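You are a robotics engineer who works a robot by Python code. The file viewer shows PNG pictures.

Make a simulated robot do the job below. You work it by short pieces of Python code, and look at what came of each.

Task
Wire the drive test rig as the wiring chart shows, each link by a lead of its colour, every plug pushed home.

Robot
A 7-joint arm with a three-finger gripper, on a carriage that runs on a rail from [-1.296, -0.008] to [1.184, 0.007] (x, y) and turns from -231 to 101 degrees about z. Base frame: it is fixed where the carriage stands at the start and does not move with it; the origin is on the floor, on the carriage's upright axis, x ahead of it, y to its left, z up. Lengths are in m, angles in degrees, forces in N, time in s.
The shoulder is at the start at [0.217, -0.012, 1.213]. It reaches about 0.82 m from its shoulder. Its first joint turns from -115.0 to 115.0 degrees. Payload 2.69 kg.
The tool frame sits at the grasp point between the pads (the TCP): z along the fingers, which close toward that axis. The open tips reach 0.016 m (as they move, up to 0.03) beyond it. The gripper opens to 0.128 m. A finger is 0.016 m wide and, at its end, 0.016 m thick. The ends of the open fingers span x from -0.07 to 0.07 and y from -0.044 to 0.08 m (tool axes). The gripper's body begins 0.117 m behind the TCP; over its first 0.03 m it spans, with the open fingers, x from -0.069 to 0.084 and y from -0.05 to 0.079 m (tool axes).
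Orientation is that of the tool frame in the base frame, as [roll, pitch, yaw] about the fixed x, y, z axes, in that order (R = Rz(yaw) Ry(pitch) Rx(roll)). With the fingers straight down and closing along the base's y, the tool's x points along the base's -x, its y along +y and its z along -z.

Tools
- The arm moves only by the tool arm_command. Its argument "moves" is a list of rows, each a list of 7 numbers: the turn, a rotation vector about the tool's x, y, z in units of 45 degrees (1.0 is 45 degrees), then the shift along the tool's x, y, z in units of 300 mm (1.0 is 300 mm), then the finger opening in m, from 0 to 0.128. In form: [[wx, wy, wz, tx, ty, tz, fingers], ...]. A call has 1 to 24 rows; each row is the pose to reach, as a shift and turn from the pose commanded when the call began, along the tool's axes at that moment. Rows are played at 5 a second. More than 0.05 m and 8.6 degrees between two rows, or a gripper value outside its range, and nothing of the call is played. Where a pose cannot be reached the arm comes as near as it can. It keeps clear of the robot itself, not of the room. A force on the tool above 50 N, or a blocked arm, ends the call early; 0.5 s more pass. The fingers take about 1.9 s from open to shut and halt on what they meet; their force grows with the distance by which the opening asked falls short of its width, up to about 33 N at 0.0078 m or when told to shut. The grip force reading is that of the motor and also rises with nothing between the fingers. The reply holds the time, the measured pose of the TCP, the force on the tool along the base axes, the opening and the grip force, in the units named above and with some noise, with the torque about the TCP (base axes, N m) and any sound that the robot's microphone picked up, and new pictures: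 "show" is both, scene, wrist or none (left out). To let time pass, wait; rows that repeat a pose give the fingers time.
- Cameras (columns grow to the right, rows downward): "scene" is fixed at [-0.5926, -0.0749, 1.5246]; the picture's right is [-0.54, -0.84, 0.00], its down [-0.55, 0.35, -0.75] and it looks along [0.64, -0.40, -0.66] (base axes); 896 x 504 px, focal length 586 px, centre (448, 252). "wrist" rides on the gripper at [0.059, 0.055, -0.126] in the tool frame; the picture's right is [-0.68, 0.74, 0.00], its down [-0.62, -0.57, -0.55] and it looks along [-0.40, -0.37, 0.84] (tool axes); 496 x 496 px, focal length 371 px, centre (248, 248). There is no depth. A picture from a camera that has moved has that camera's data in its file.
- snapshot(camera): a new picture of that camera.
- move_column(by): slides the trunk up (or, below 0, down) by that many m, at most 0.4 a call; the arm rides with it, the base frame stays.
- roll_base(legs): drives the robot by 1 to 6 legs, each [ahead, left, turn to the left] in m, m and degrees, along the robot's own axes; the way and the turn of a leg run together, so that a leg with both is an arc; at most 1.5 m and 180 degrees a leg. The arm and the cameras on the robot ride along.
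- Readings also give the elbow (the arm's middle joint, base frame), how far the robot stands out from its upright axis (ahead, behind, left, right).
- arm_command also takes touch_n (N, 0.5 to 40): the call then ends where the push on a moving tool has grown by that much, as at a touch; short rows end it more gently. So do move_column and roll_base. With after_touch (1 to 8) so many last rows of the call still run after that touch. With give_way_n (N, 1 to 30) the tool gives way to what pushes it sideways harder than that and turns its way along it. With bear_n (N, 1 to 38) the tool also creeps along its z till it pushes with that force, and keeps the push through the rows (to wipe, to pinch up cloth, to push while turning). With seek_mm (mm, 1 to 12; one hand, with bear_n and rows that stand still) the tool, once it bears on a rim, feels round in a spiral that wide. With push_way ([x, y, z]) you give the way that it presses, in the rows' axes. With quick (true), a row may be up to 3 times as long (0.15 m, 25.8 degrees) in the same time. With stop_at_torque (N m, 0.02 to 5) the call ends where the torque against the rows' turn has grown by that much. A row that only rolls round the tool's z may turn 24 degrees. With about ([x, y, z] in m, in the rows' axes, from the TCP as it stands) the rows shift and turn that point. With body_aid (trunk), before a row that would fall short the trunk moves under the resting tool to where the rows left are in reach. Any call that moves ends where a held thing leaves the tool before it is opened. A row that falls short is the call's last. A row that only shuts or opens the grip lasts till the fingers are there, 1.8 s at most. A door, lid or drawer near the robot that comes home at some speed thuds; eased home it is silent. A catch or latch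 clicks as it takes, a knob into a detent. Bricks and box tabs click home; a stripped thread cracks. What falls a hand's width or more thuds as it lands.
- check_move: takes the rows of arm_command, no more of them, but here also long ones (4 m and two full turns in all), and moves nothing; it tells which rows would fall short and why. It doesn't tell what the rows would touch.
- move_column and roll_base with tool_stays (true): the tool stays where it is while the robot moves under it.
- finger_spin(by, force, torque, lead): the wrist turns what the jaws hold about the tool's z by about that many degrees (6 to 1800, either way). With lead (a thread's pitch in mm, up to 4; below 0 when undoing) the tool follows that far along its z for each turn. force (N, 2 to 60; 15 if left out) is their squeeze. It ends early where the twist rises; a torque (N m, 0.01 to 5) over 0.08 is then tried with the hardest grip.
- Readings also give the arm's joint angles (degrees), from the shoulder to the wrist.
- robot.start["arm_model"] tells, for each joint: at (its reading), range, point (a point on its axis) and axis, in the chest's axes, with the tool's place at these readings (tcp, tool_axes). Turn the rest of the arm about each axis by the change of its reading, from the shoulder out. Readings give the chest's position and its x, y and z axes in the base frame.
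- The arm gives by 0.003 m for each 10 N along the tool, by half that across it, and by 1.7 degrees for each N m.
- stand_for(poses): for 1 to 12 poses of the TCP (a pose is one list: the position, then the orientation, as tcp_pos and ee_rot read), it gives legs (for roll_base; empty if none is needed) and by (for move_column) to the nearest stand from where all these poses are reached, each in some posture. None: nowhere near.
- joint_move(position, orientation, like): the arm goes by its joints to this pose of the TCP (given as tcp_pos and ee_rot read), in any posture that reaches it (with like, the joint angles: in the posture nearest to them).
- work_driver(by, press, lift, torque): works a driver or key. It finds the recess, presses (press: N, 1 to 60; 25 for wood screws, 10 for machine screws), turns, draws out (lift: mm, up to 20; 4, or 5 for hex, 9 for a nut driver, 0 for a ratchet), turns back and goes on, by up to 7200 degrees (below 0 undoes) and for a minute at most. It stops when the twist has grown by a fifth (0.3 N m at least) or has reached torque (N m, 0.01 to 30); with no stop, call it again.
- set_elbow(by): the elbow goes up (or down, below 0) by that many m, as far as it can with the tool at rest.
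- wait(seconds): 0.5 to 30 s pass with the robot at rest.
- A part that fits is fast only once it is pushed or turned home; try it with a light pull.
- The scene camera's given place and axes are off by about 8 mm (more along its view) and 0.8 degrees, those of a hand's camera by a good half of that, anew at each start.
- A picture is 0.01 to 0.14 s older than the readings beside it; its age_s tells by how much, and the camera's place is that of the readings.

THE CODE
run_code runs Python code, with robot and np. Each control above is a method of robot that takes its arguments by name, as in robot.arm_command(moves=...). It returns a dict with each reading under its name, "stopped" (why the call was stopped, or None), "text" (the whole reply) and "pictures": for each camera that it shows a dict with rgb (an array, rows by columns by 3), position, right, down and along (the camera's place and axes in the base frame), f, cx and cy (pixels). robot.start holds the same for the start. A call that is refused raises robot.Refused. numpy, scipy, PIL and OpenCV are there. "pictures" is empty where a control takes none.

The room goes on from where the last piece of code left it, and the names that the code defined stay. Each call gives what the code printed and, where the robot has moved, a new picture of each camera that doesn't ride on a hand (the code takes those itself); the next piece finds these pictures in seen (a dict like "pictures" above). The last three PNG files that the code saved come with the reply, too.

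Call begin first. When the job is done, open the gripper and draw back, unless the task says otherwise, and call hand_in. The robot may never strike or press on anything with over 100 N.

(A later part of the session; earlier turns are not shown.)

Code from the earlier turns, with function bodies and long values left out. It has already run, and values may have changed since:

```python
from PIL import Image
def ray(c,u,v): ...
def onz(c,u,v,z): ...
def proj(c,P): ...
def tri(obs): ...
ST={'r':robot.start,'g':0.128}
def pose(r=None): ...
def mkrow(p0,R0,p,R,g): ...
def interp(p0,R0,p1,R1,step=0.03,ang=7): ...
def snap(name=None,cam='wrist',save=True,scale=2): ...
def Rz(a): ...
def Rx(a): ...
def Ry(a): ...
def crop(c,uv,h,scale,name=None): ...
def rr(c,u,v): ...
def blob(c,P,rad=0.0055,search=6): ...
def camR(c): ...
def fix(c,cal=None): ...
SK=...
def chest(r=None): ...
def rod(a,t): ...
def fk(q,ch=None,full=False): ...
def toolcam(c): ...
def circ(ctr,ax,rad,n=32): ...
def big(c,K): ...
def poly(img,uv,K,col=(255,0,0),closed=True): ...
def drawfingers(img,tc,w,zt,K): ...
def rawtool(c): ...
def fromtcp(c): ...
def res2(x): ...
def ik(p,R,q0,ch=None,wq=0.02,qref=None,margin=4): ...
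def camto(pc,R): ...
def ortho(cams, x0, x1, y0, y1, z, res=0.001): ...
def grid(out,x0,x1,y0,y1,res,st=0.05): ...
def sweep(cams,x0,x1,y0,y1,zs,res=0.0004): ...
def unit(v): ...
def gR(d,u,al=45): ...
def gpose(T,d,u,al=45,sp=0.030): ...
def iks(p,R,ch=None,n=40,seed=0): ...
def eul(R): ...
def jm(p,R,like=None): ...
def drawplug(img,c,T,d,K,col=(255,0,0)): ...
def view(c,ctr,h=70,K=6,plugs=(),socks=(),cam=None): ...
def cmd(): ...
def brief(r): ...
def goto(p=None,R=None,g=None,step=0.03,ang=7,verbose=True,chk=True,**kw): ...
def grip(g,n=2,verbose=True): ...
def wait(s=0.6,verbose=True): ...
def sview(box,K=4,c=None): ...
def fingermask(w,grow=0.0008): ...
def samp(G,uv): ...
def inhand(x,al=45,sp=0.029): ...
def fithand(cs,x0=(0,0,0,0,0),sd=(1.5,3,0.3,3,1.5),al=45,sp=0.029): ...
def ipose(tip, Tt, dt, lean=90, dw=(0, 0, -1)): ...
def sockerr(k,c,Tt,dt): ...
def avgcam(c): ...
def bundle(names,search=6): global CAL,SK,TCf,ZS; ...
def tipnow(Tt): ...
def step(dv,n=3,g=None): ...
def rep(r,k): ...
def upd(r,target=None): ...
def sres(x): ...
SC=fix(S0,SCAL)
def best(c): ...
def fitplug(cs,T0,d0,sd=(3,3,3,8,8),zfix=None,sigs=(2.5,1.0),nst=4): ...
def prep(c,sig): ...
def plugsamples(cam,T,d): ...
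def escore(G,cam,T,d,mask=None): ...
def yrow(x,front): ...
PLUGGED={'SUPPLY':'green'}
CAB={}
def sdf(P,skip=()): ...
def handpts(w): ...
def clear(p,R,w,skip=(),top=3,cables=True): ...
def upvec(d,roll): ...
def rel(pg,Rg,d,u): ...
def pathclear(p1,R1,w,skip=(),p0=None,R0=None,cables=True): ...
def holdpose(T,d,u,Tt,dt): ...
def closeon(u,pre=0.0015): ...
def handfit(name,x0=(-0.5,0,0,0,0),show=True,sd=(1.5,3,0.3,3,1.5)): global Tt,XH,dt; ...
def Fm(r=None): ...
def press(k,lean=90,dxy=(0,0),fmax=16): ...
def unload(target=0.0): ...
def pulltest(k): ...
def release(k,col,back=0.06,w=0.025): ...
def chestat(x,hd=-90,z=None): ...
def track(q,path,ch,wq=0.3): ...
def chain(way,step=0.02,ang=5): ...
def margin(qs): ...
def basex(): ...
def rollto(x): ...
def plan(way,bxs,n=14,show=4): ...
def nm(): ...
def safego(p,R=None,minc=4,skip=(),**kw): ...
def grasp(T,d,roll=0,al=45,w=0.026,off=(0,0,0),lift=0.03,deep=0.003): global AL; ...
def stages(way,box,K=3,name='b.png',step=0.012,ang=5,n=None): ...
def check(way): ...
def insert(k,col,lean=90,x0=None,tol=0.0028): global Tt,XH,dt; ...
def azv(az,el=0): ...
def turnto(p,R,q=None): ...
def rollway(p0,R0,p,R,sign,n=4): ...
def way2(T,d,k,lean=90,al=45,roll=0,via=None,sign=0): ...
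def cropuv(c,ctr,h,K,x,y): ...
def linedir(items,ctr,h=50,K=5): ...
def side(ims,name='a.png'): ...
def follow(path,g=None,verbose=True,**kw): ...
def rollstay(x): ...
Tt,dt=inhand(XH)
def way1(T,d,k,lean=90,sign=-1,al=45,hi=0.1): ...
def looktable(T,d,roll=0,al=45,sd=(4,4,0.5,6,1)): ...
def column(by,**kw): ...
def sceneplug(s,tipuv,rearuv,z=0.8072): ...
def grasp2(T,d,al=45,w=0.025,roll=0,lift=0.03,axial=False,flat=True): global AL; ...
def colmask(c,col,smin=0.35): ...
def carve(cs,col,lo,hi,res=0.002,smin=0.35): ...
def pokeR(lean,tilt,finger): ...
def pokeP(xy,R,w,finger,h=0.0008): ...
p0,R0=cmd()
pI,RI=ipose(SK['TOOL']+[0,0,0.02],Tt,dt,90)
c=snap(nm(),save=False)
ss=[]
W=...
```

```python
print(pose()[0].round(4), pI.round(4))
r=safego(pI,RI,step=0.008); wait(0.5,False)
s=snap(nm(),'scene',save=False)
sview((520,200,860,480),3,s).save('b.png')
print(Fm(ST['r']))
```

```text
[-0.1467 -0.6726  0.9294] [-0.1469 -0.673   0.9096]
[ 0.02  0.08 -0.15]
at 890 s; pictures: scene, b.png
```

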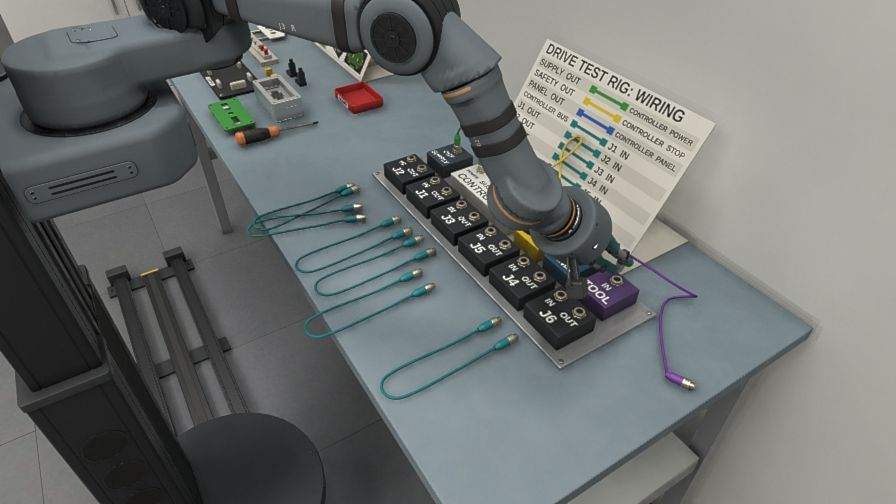

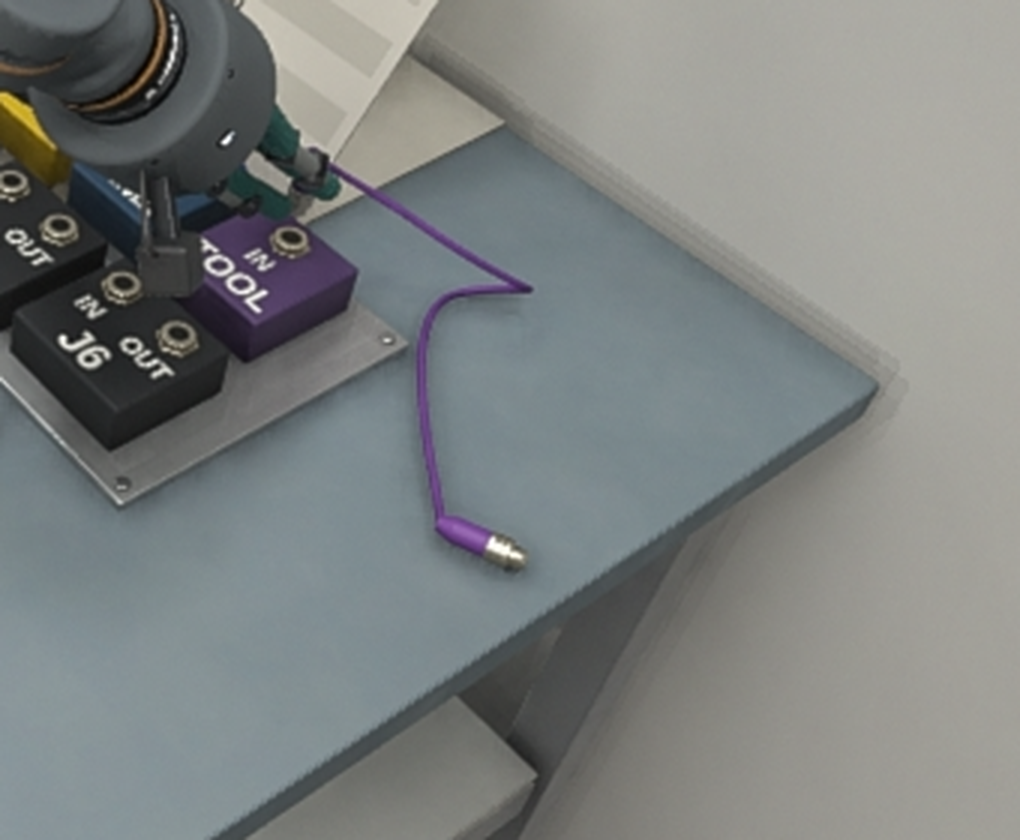

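```python
ok=insert('TOOL','purple'); print(ok)
s=snap(nm(),'scene',save=False)
sview((520,200,860,480),3,s).save('b.png')
```

```text
inhand [-1.32  0.8   0.05  0.79 -0.25] 106 w 0.0165
sock (array([-0.0004, -0.0001,  0.    ]), array([0.0006, 0.0002, 0.0195]), array([ 0.0069,  0.0049, -1.    ]))
TOOL OK -1.4:0.1(0.3,-0.1) -0.8:1.1(1.1,-0.8) 1.3:2.3(1.5,-1.5) 1.7:3.7(2.1,-1.5) 1.8:5.5(2.4,-0.8) 2.3:7.1(2.4,-0.3) 2.9:8.6(3.1,-0.9) 3.5:10.2(2.9,0.1) 3.2:11.8(2.9,0.3) heard: snap 5.9:8.6(2.4,-0.8) 8.5:10.0(4.0,-1.4) 8.6:12.7(4.5,-0.6) 8.6:16.2(4.2,-1.3)
pull [ 1.  -4.  -2.7] rise mm -0.3 depth 8.9 [ 1.  -0.9  0.6]
True
at 923 s; pictures: scene, a.png, b.png
```

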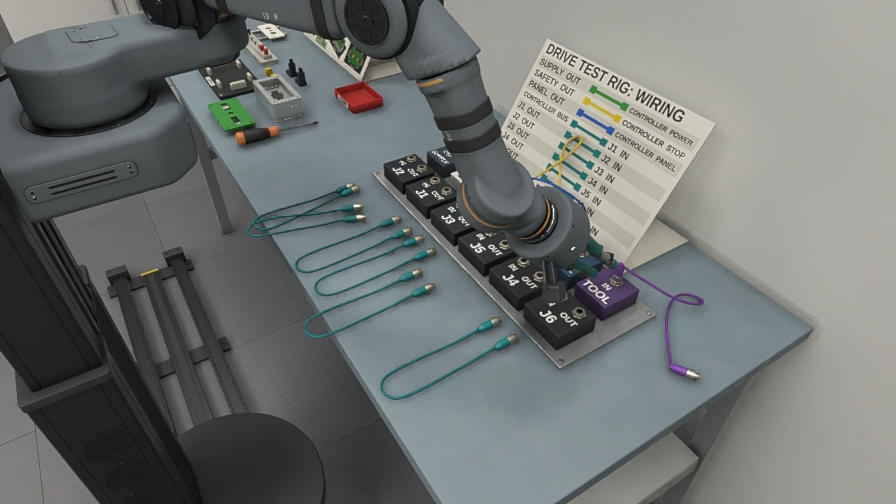

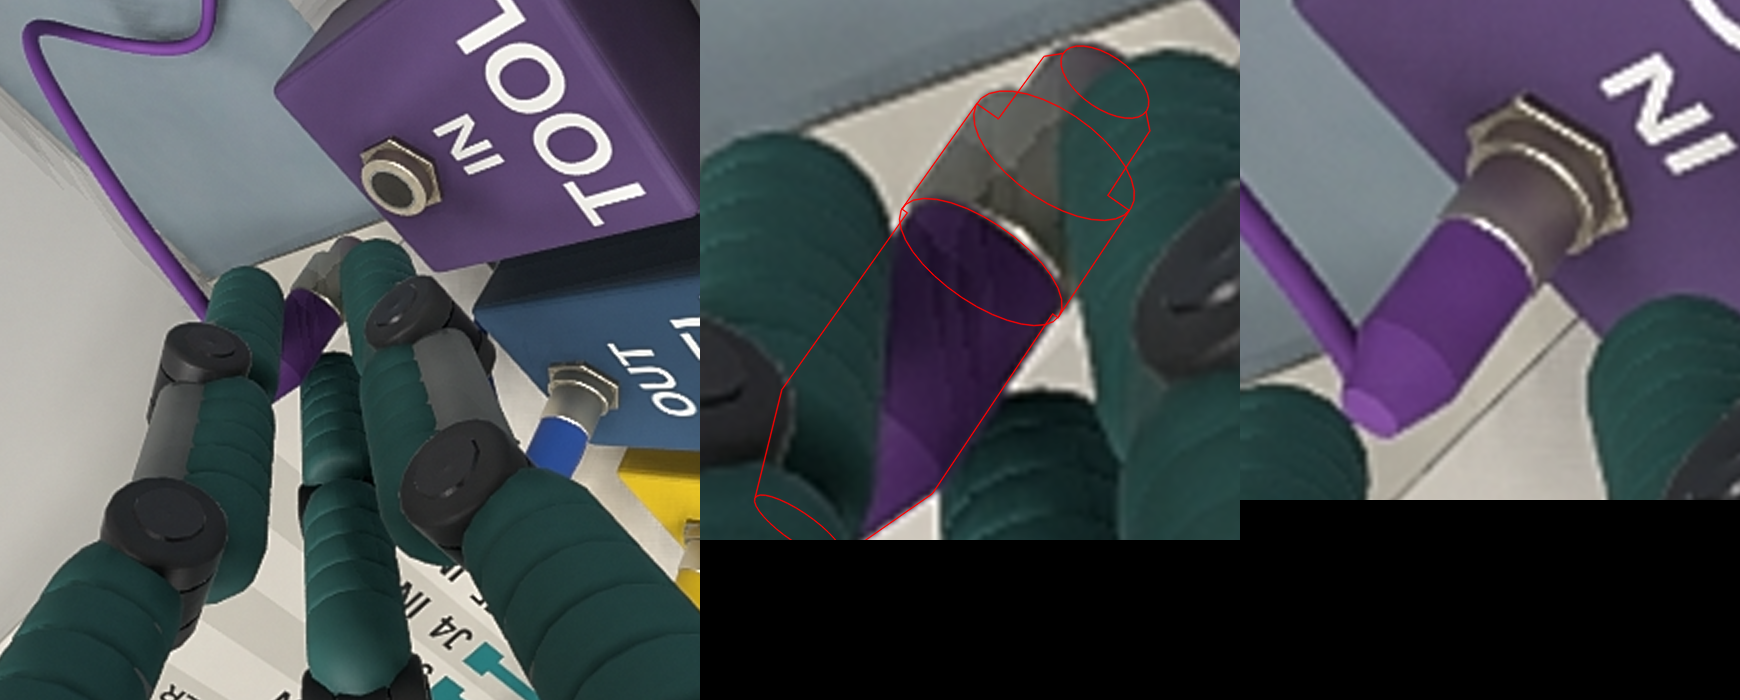

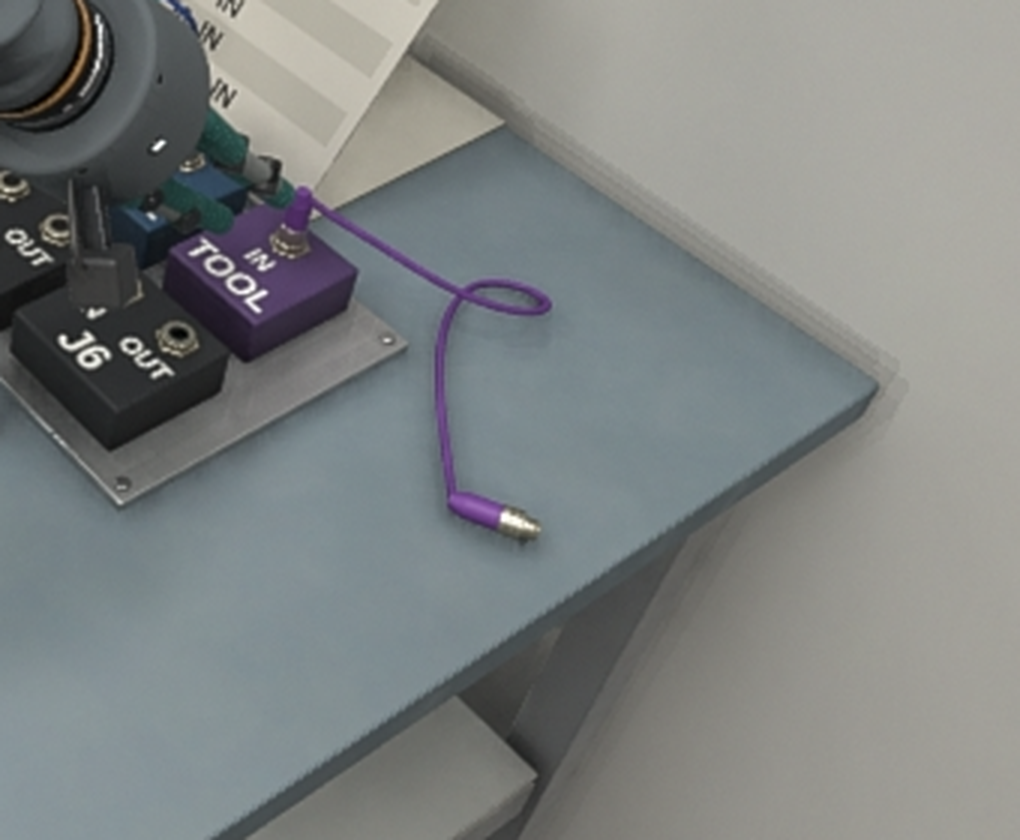

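```python
safego(cmd()[0]+[0,0.02,0.06],step=0.015)
T,d=sceneplug(s,(700.7,375.7),(670,366))
print(T.round(4),d.round(3),np.degrees(np.arctan2(d[1],d[0])))
view(s,T-0.02*d,h=25,K=12,plugs=[(T,d)],cam=SC).save('a.png')
print(ST['r']['text'])
```

```text
len 0.044839086442810976
fit [-0.3398 -0.6896  0.8071] [-0.8417 -0.5399 -0.0046] az -147.3 el -0.3 [-2.2  1.4 -0.   1.6 -0.3] 124
[-0.3398 -0.6896  0.8071] [-0.842 -0.54  -0.005] -147.32159613488196
time_s: 924.8
tcp_pos: [-0.1481, -0.6089, 0.985]
ee_rot: [-134.1, 0.0, -179.8]
force: [0.6, 0.5, -0.5]
torque: [-0.03, -0.06, -0.01]
gripper_width: 0.0243
gripper_force: 0.0
joint angles: [-7.1, 69.4, 64.3, 87.9, -80.8, -45.9, -37.6]
elbow: [-0.0232, -0.3443, 1.3713]
joints allow a turn about the tool's z of: [240.0, -200.0]
trunk travel left (down, up): [-0.9, 0.09]
robot x, y, heading: [0.1953, 0.0001, -90.2]
stands out: [0.644, 0.218, 1.196, 1.705]
chest position: [0.1987, 0.0025, 1.2772]
chest axes: [[0.0016, -1.0, 0.0002], [1.0, 0.0016, -0.0001], [0.0001, 0.0002, 1.0]]
at 925 s; pictures: scene, a.png
```

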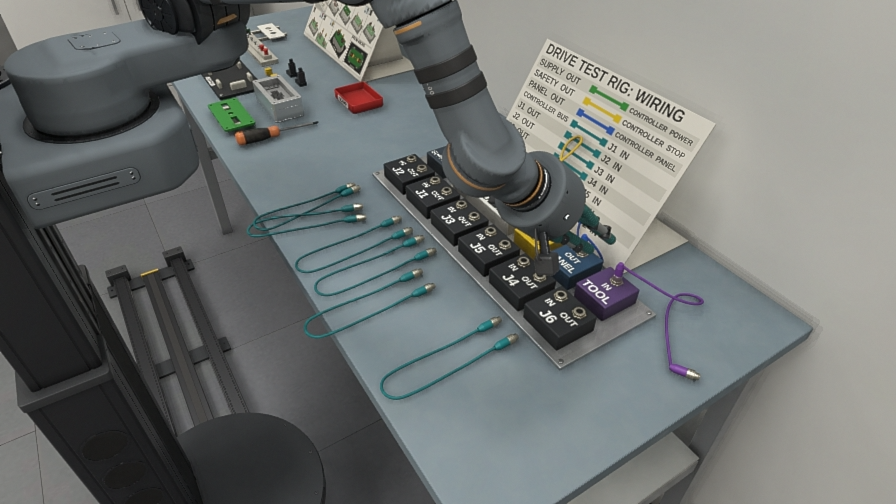

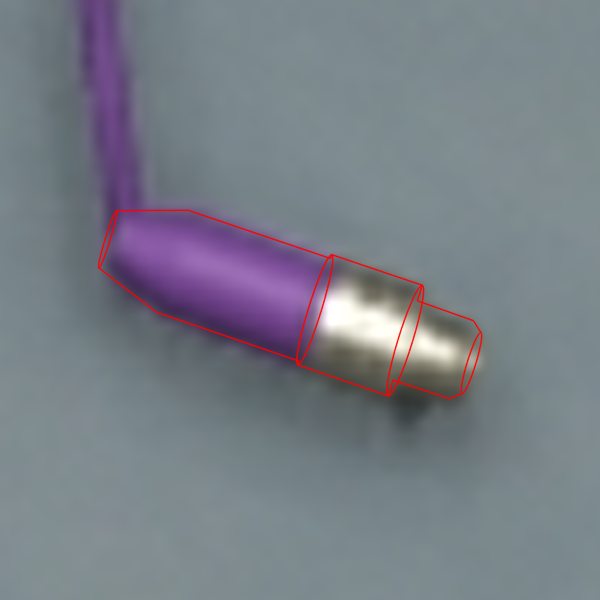

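```python
W=way2(T,d,'J6O',via=np.array([-0.27,-0.58,0.95]),sign=0)
for p,R in W: print(p.round(3),np.round(eul(R)),clear(p,R,0.03,(),1,False))
bx,q=plan(W,[-0.1,0.0,0.1,0.2])
W2=way2(T,d,'J6O',via=np.array([-0.27,-0.58,0.95]),sign=1); W3=way2(T,d,'J6O',via=np.array([-0.27,-0.58,0.95]),sign=-1)
print([np.round(eul(R)) for p,R in W2]);print([np.round(eul(R)) for p,R in W3])
```

```text
[-0.306 -0.668  0.991] [135.   0. -57.] [(150.2, 'skTOOL', 'Bkn')]
[-0.306 -0.668  0.831] [135.   0. -57.] [(-2.2, 'table', 'Btip')]
[-0.306 -0.668  0.911] [135.   0. -57.] [(77.8, 'table', 'Btip')]
[-0.297 -0.646  0.921] [147. -28. -80.] [(80.2, 'table', 'Ctip')]
[-0.288 -0.624  0.93 ] [-180.  -41. -119.] [(91.5, 'table', 'Ctip')]
[-0.279 -0.602  0.94 ] [-147.  -28. -158.] [(95.2, 'J6', 'Ctip')]
[-0.27 -0.58  0.95] [-135.    0.  180.] [(100.7, 'J6', 'Atip')]
[-0.17  -0.57   0.919] [-135.    0. -180.] [(33.9, 'skJ6O', 'Atip')]
[-0.17  -0.57   0.889] [-135.    0. -180.] [(5.3, 'J6', 'Atip')]
plan 40 0.2 [ 17.  23.  69.  71.  78. -15.  32.] [ 85.  76.  54.  38.  78. 116.  47.] 8
plan 32 0.2 [ 22.  16.  68.  73.  76. -16.  37.] [ 83.  52.  54.  38.  83. 109.  34.] 14
plan 24 0.2 [ 60. -35.  72.  65. 105. -25.  21.] [ 24.  78.  52.  33.  40. 117.  52.] 7
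plan 21 0.1 [ -6.  42.  65.  83.  60. -21.  57.] [ 60.  22.  61.  38.  95. 111.  33.] 7
[array([135.,   0., -57.]), array([135.,   0., -57.]), array([135.,   0., -57.]), array([147., -28., -80.]), array([-180.,  -41., -119.]), array([-147.,  -28., -158.]), array([-135.,    0.,  180.]), array([-135.,    0., -180.]), array([-135.,    0., -180.])]
[array([135.,   0., -57.]), array([135.,   0., -57.]), array([135.,   0., -57.]), array([148.,  29.,  -6.]), array([180.,  41.,  61.]), array([-148.,   29.,  129.]), array([-135.,    0.,  180.]), array([-135.,    0., -180.]), array([-135.,    0., -180.])]
at 925 s; pictures: none, as the robot has not moved
```

```python
grip(0.06,1,False)
safego(cmd()[0]+[0,0.02,0.06],step=0.02)
hv=W[0][0]+[0,0,0.02]
r=turnto(hv,W[0][1]); wait(0.5,False)
print(ST['r']['joint angles'])
c=snap(nm(),save=False); s=snap(nm(),'scene',save=False)
Image.fromarray(big(c,2)).save('a.png')
print(check(W))
```

```text
[25.2, 11.8, 65.1, 75.4, -106.6, 17.1, -156.6]
every row is in reach
at 932 s; pictures: scene, a.png
```

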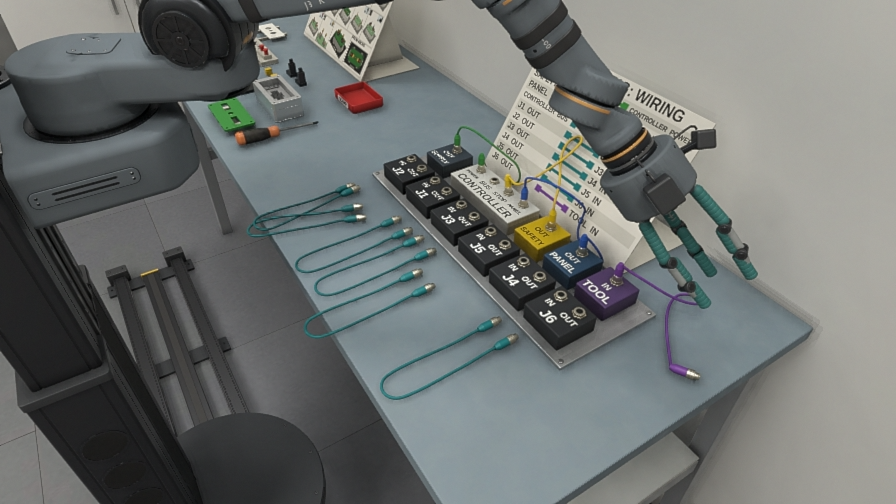

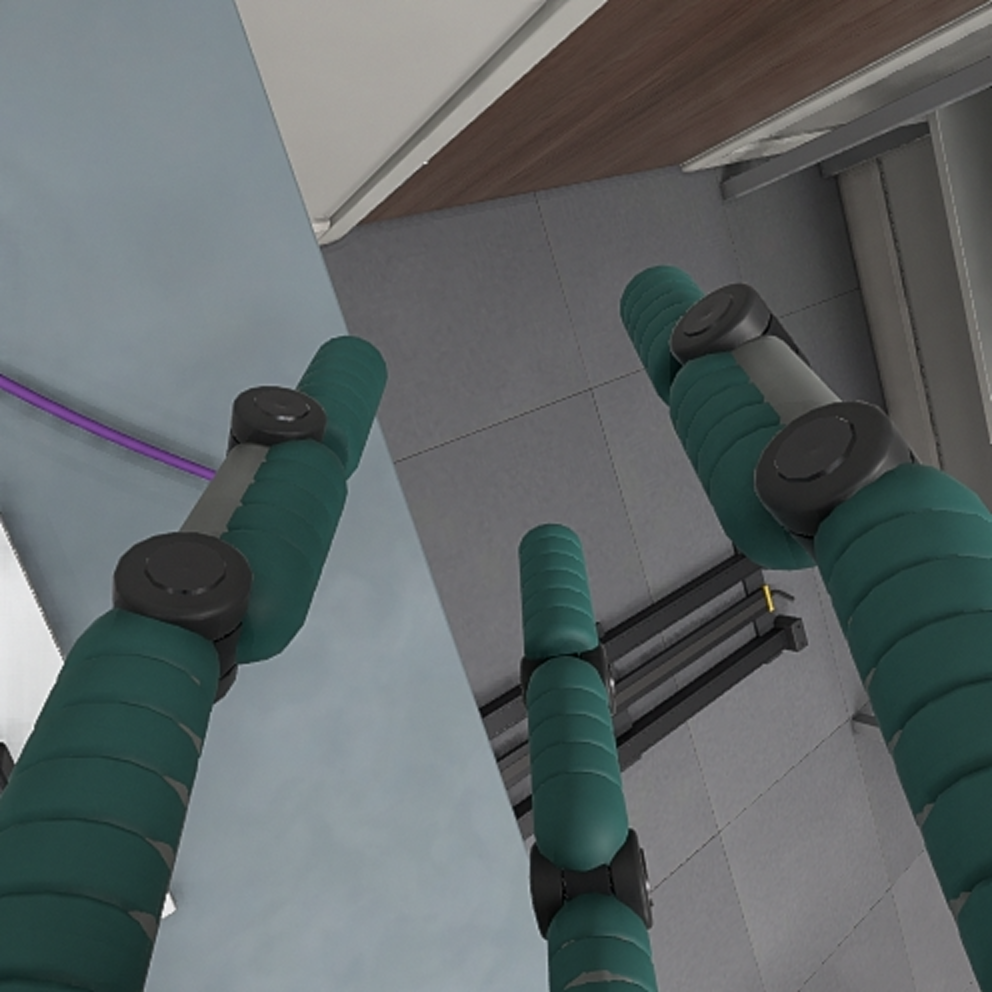

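```python
print([onz(SC,*uv,0.805).round(3) for uv in [(670,366),(668,345),(667,320),(672,300)]])
T,d=looktable(T,d,sd=(2,2,0.3,4,0.7))
c=snap(nm(),save=False); Image.fromarray(big(c,2)).save('b.png')
print(ST['r']['joint angles'])
```

```text
[array([-0.303, -0.669,  0.805]), array([-0.272, -0.699,  0.805]), array([-0.234, -0.739,  0.805]), array([-0.206, -0.782,  0.805])]
fit [-0.3423 -0.6874  0.8071] [-0.8794 -0.4761 -0.0024] az -151.6 el -0.1 [0.9 1.8 0.  4.2 0.1] 153
fit [-0.3421 -0.6875  0.8071] [-0.8778 -0.479   0.0004] az -151.4 el 0.0 [-0.2 -0.1 -0.1 -0.2  0.2] 133
[27.9, 6.8, 94.9, 46.7, -105.6, 21.7, -155.0]
at 937 s; pictures: scene, a.png, b.png
```

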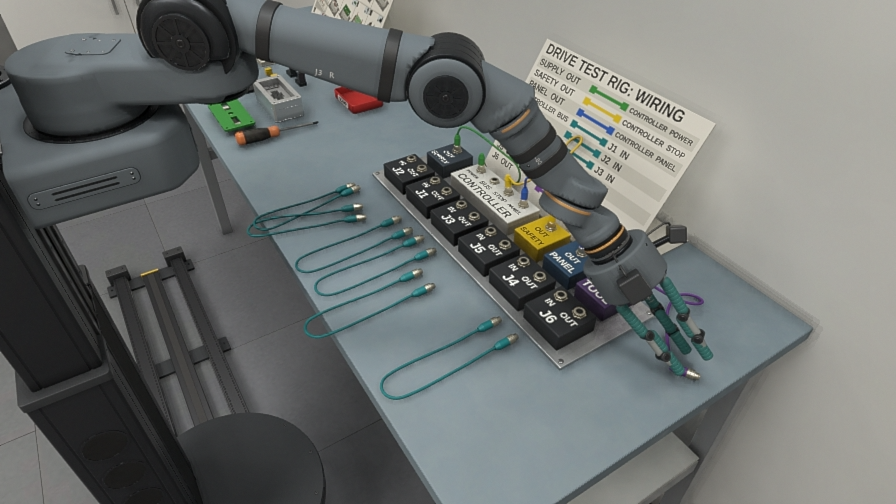

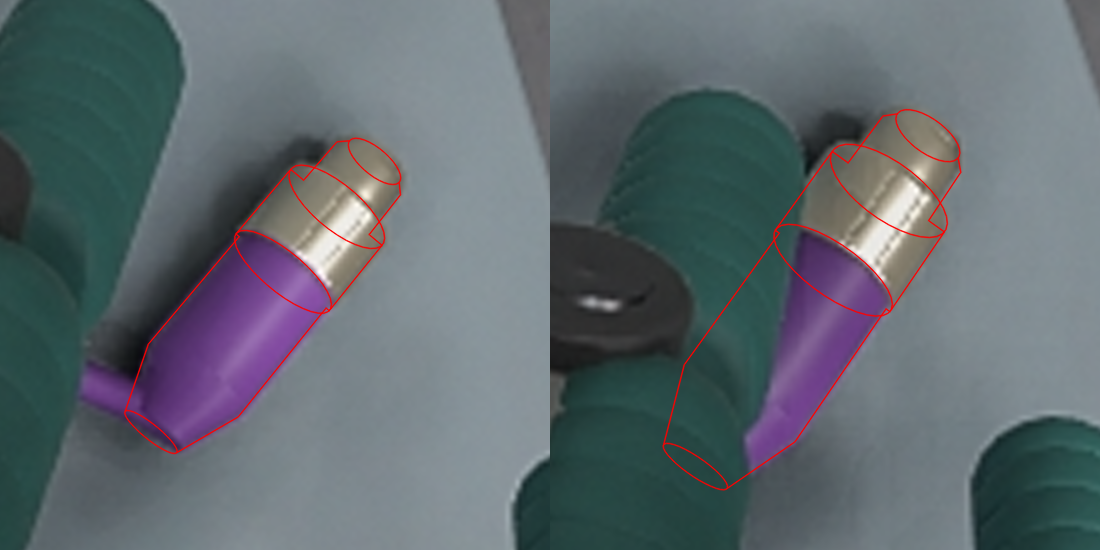

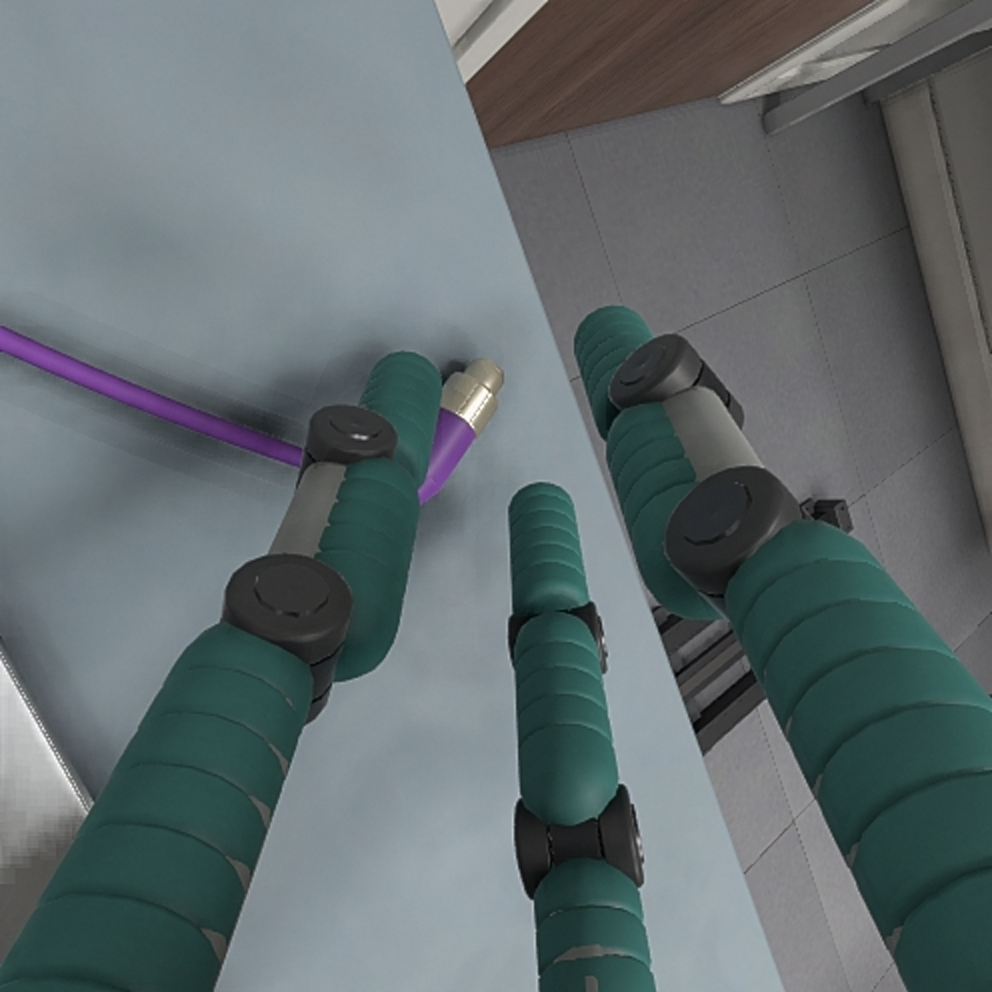

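```python
ok,T,d=grasp2(T,d); print(ok)
sview((520,200,860,480),3).save('b.png')
```

```text
fit [-0.341  -0.6877  0.8072] [-0.8682 -0.4962  0.0007] az -150.3 el 0.0 [-0.9 -0.3 -0.  -1.1  0. ] 121
cage [ 4.3 -1.3 -0.9] moved 0.9 mm 1.1 deg
  touch: stopped in row 5: the force on the tool changed by as much a [-0.306, -0.6687, 0.8311]
t 948.4 p [-0.3076, -0.6677, 0.8309] rot [135.0, -0.1, -61.5] F [-0.04, 0.46, 2.58] T [0.03, -0.01, 0.01] w 0.017 gf 25.4
rel [0.2 0.  0.8] [ 0.   0.9 -0.8]
inhand [-0.97 -1.78 -0.03  0.49 -1.91] 110 w 0.017
True
at 952 s; pictures: scene, a.png, b.png
```

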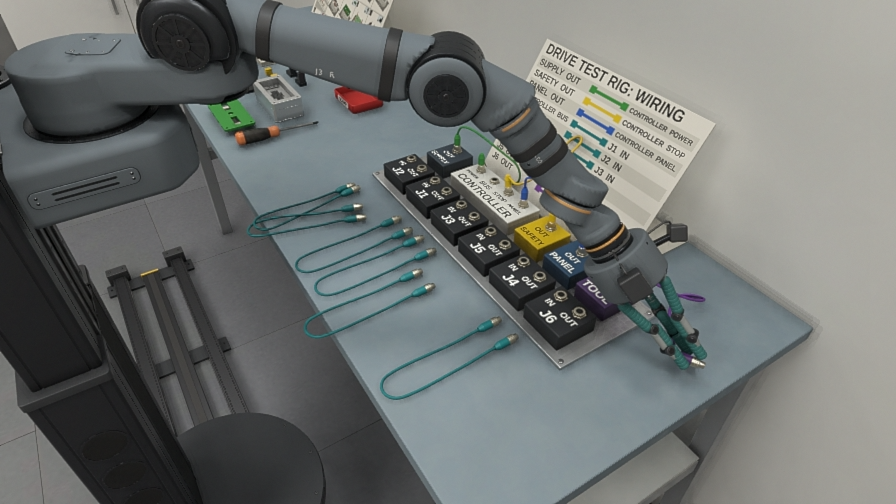

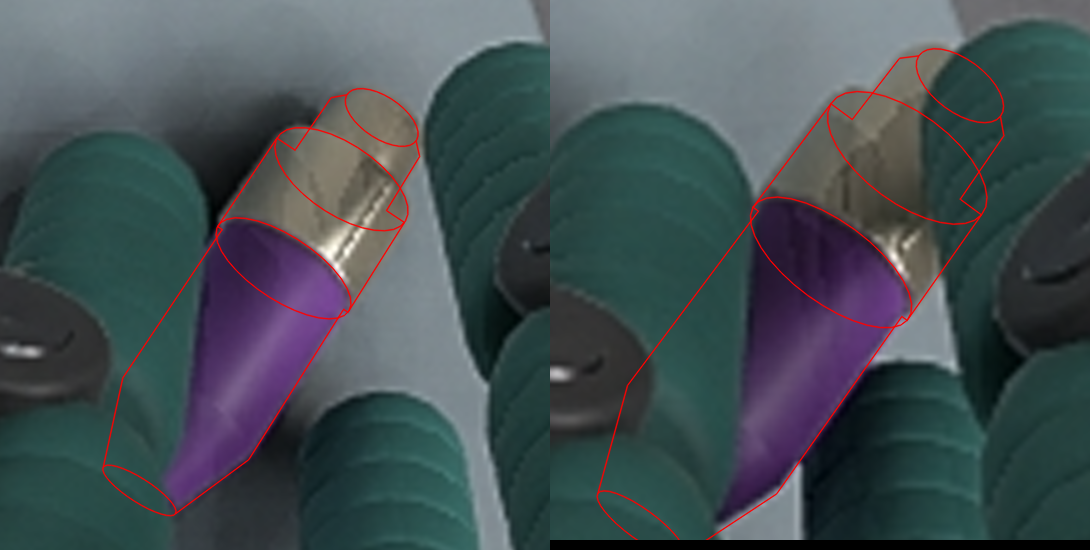

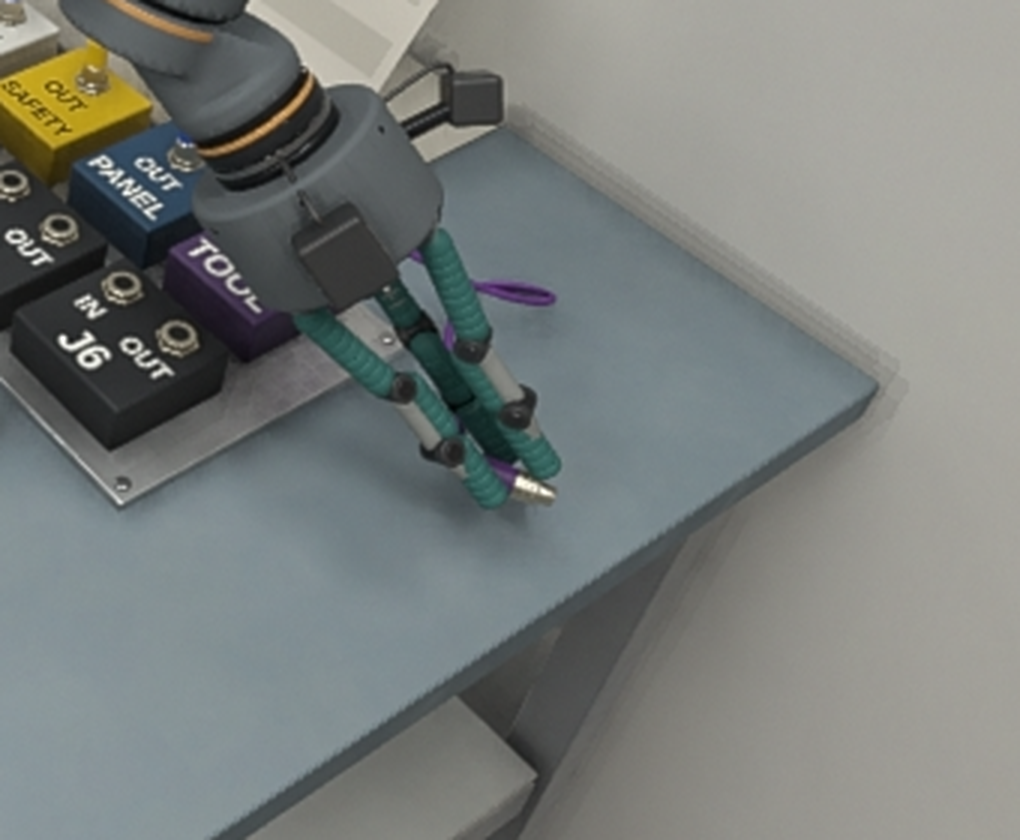

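```python
pI,RI=ipose(SK['J6O']+[0,0,0.02],Tt,dt,90)
p0,R0=cmd()
a=p0+[0,0.01,0.05]
way=[(a,R0)]+rollway(a,R0,np.array([-0.26,-0.58,0.95]),RI,0,3)+[(pI+[0,0,0.02],RI),(pI,RI)]
stages(way,(480,180,780,420),2)
print(Fm(ST['r']))
```

```text
[-0.23 -0.2   0.  ]
at 970 s; pictures: scene, b.png
```

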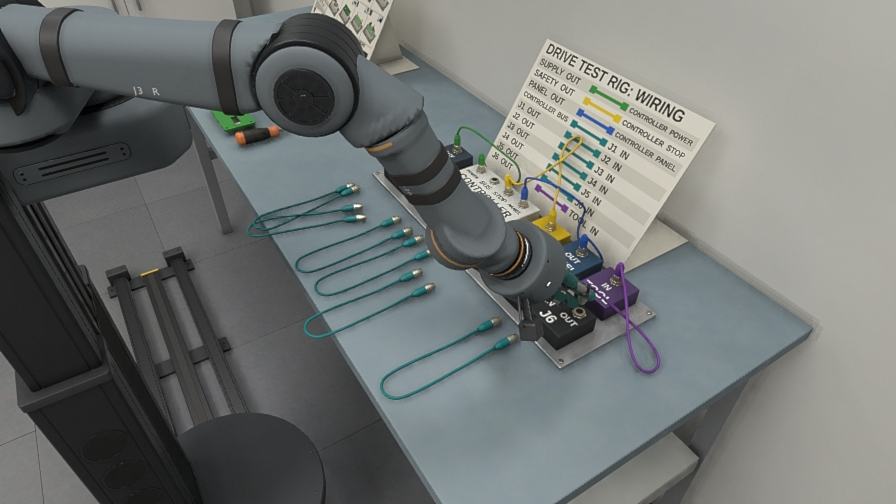

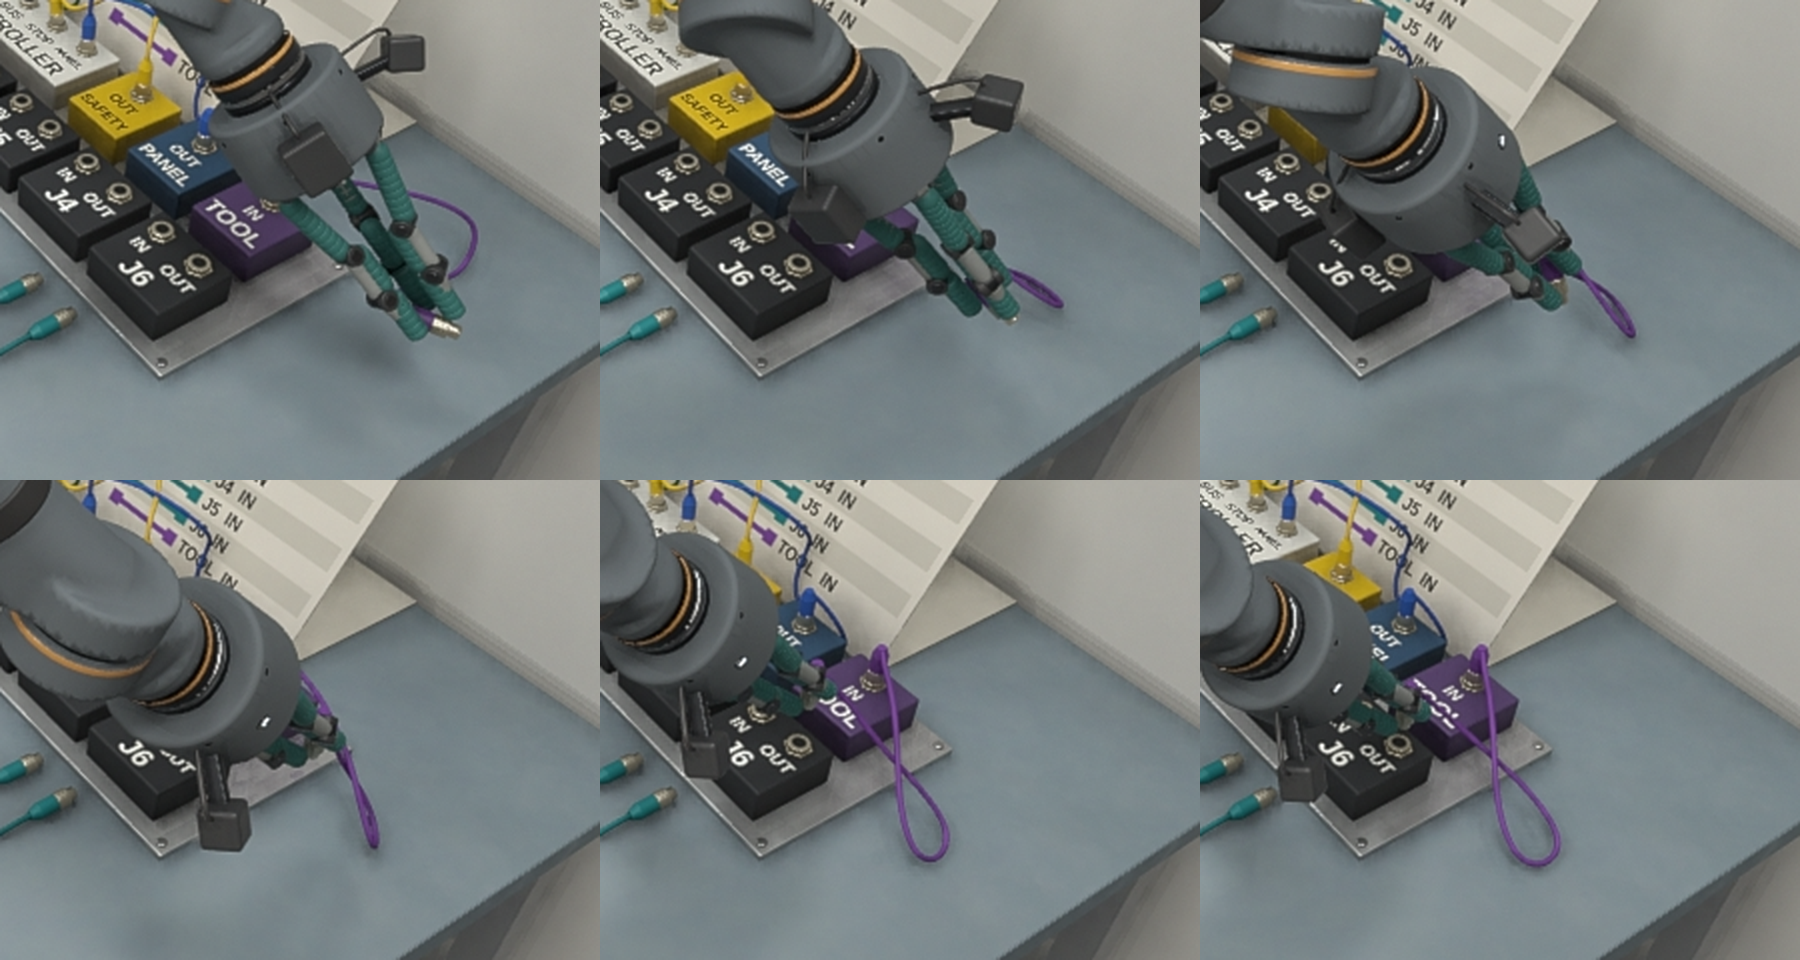

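```python
ok=insert('J6O','purple'); print(ok)
s=snap(nm(),'scene',save=False)
sview((480,180,780,420),3,s).save('b.png')
```

```text
inhand [-1.5  -1.69  0.01  0.07 -1.76] 108 w 0.017
sock (array([ 0.0004, -0.0016,  0.    ]), array([-0.0009,  0.0005,  0.0204]), array([-0.001, -0.004, -1.   ]))
J6O OK -0.6:-0.2(-0.2,-0.1) 1.3:1.6(-0.0,0.3) 1.6:3.8(0.1,-0.1) 2.5:5.0(1.3,0.3) 3.3:6.9(1.6,0.4) 3.7:8.3(1.2,1.1) 3.3:9.5(1.6,1.1) 3.9:11.2(2.4,1.6) heard: snap 8.0:8.9(2.2,0.8) 8.1:10.9(2.1,1.3) 8.1:14.1(2.9,1.8)
pull [ 1.1 -2.4 -3. ] rise mm -0.0 depth 8.2 [ 2.3 -1.1 -0.2]
True
at 1005 s; pictures: scene, a.png, b.png
```

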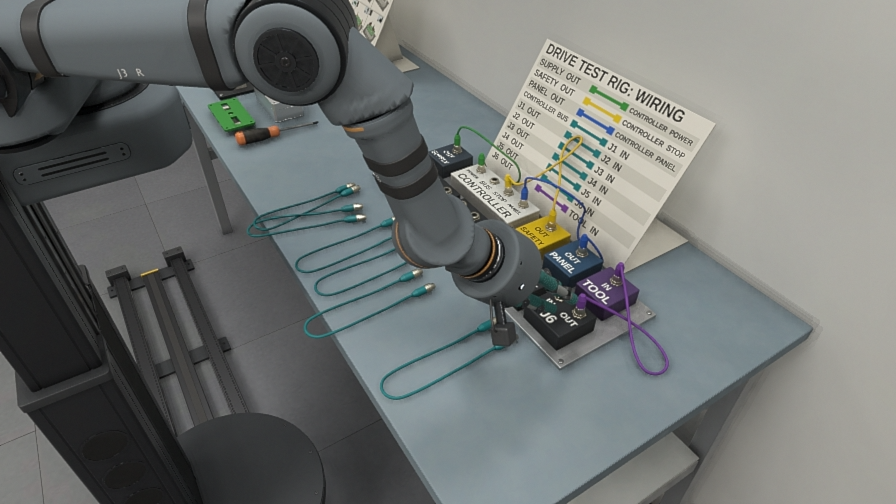

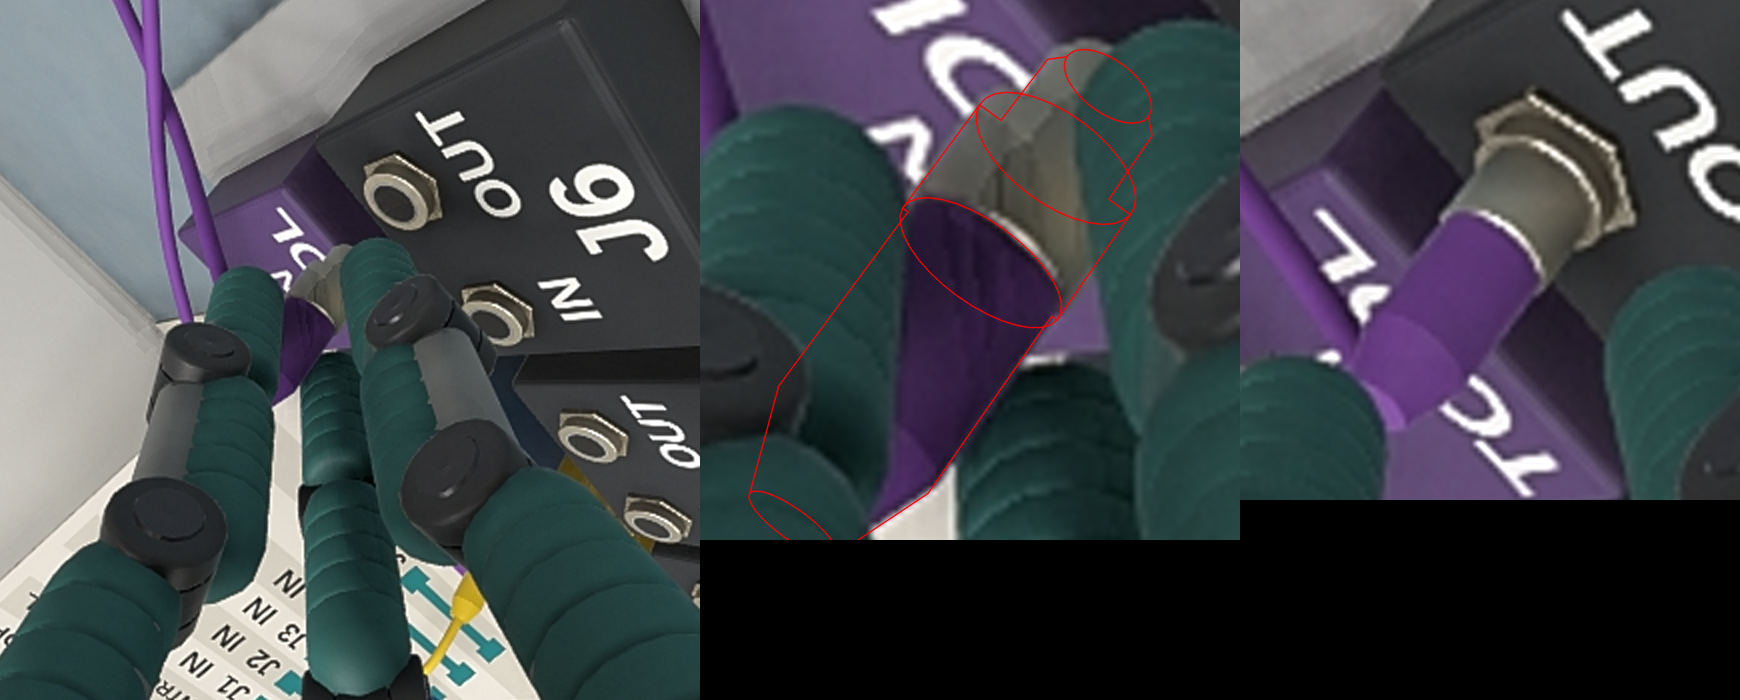

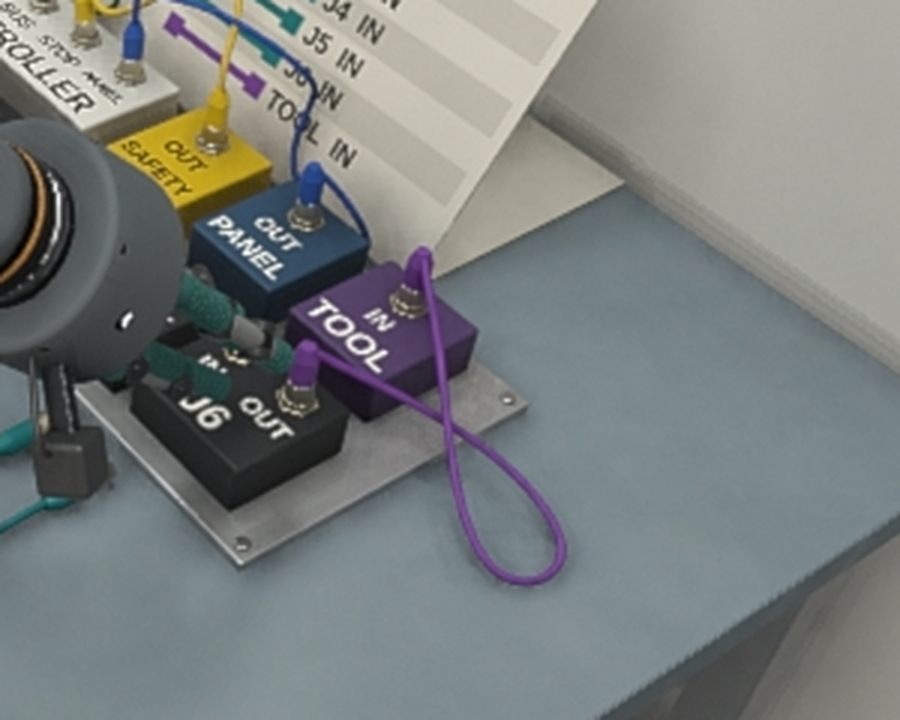

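```python
safego(cmd()[0]+[0,0.03,0.10],step=0.02)
print(CAB.keys(), PLUGGED)
s=snap(nm(),'scene',save=False)
sview((230,150,560,420),4,s).save('b.png')
```

```text
dict_keys([]) {'SUPPLY': 'green', 'POWER': 'green', 'SAFETY': 'yellow', 'STOP': 'yellow', 'CPANEL': 'blue', 'PANEL': 'blue', 'TOOL': 'purple', 'J6O': 'purple'}
at 1007 s; pictures: scene, b.png
```

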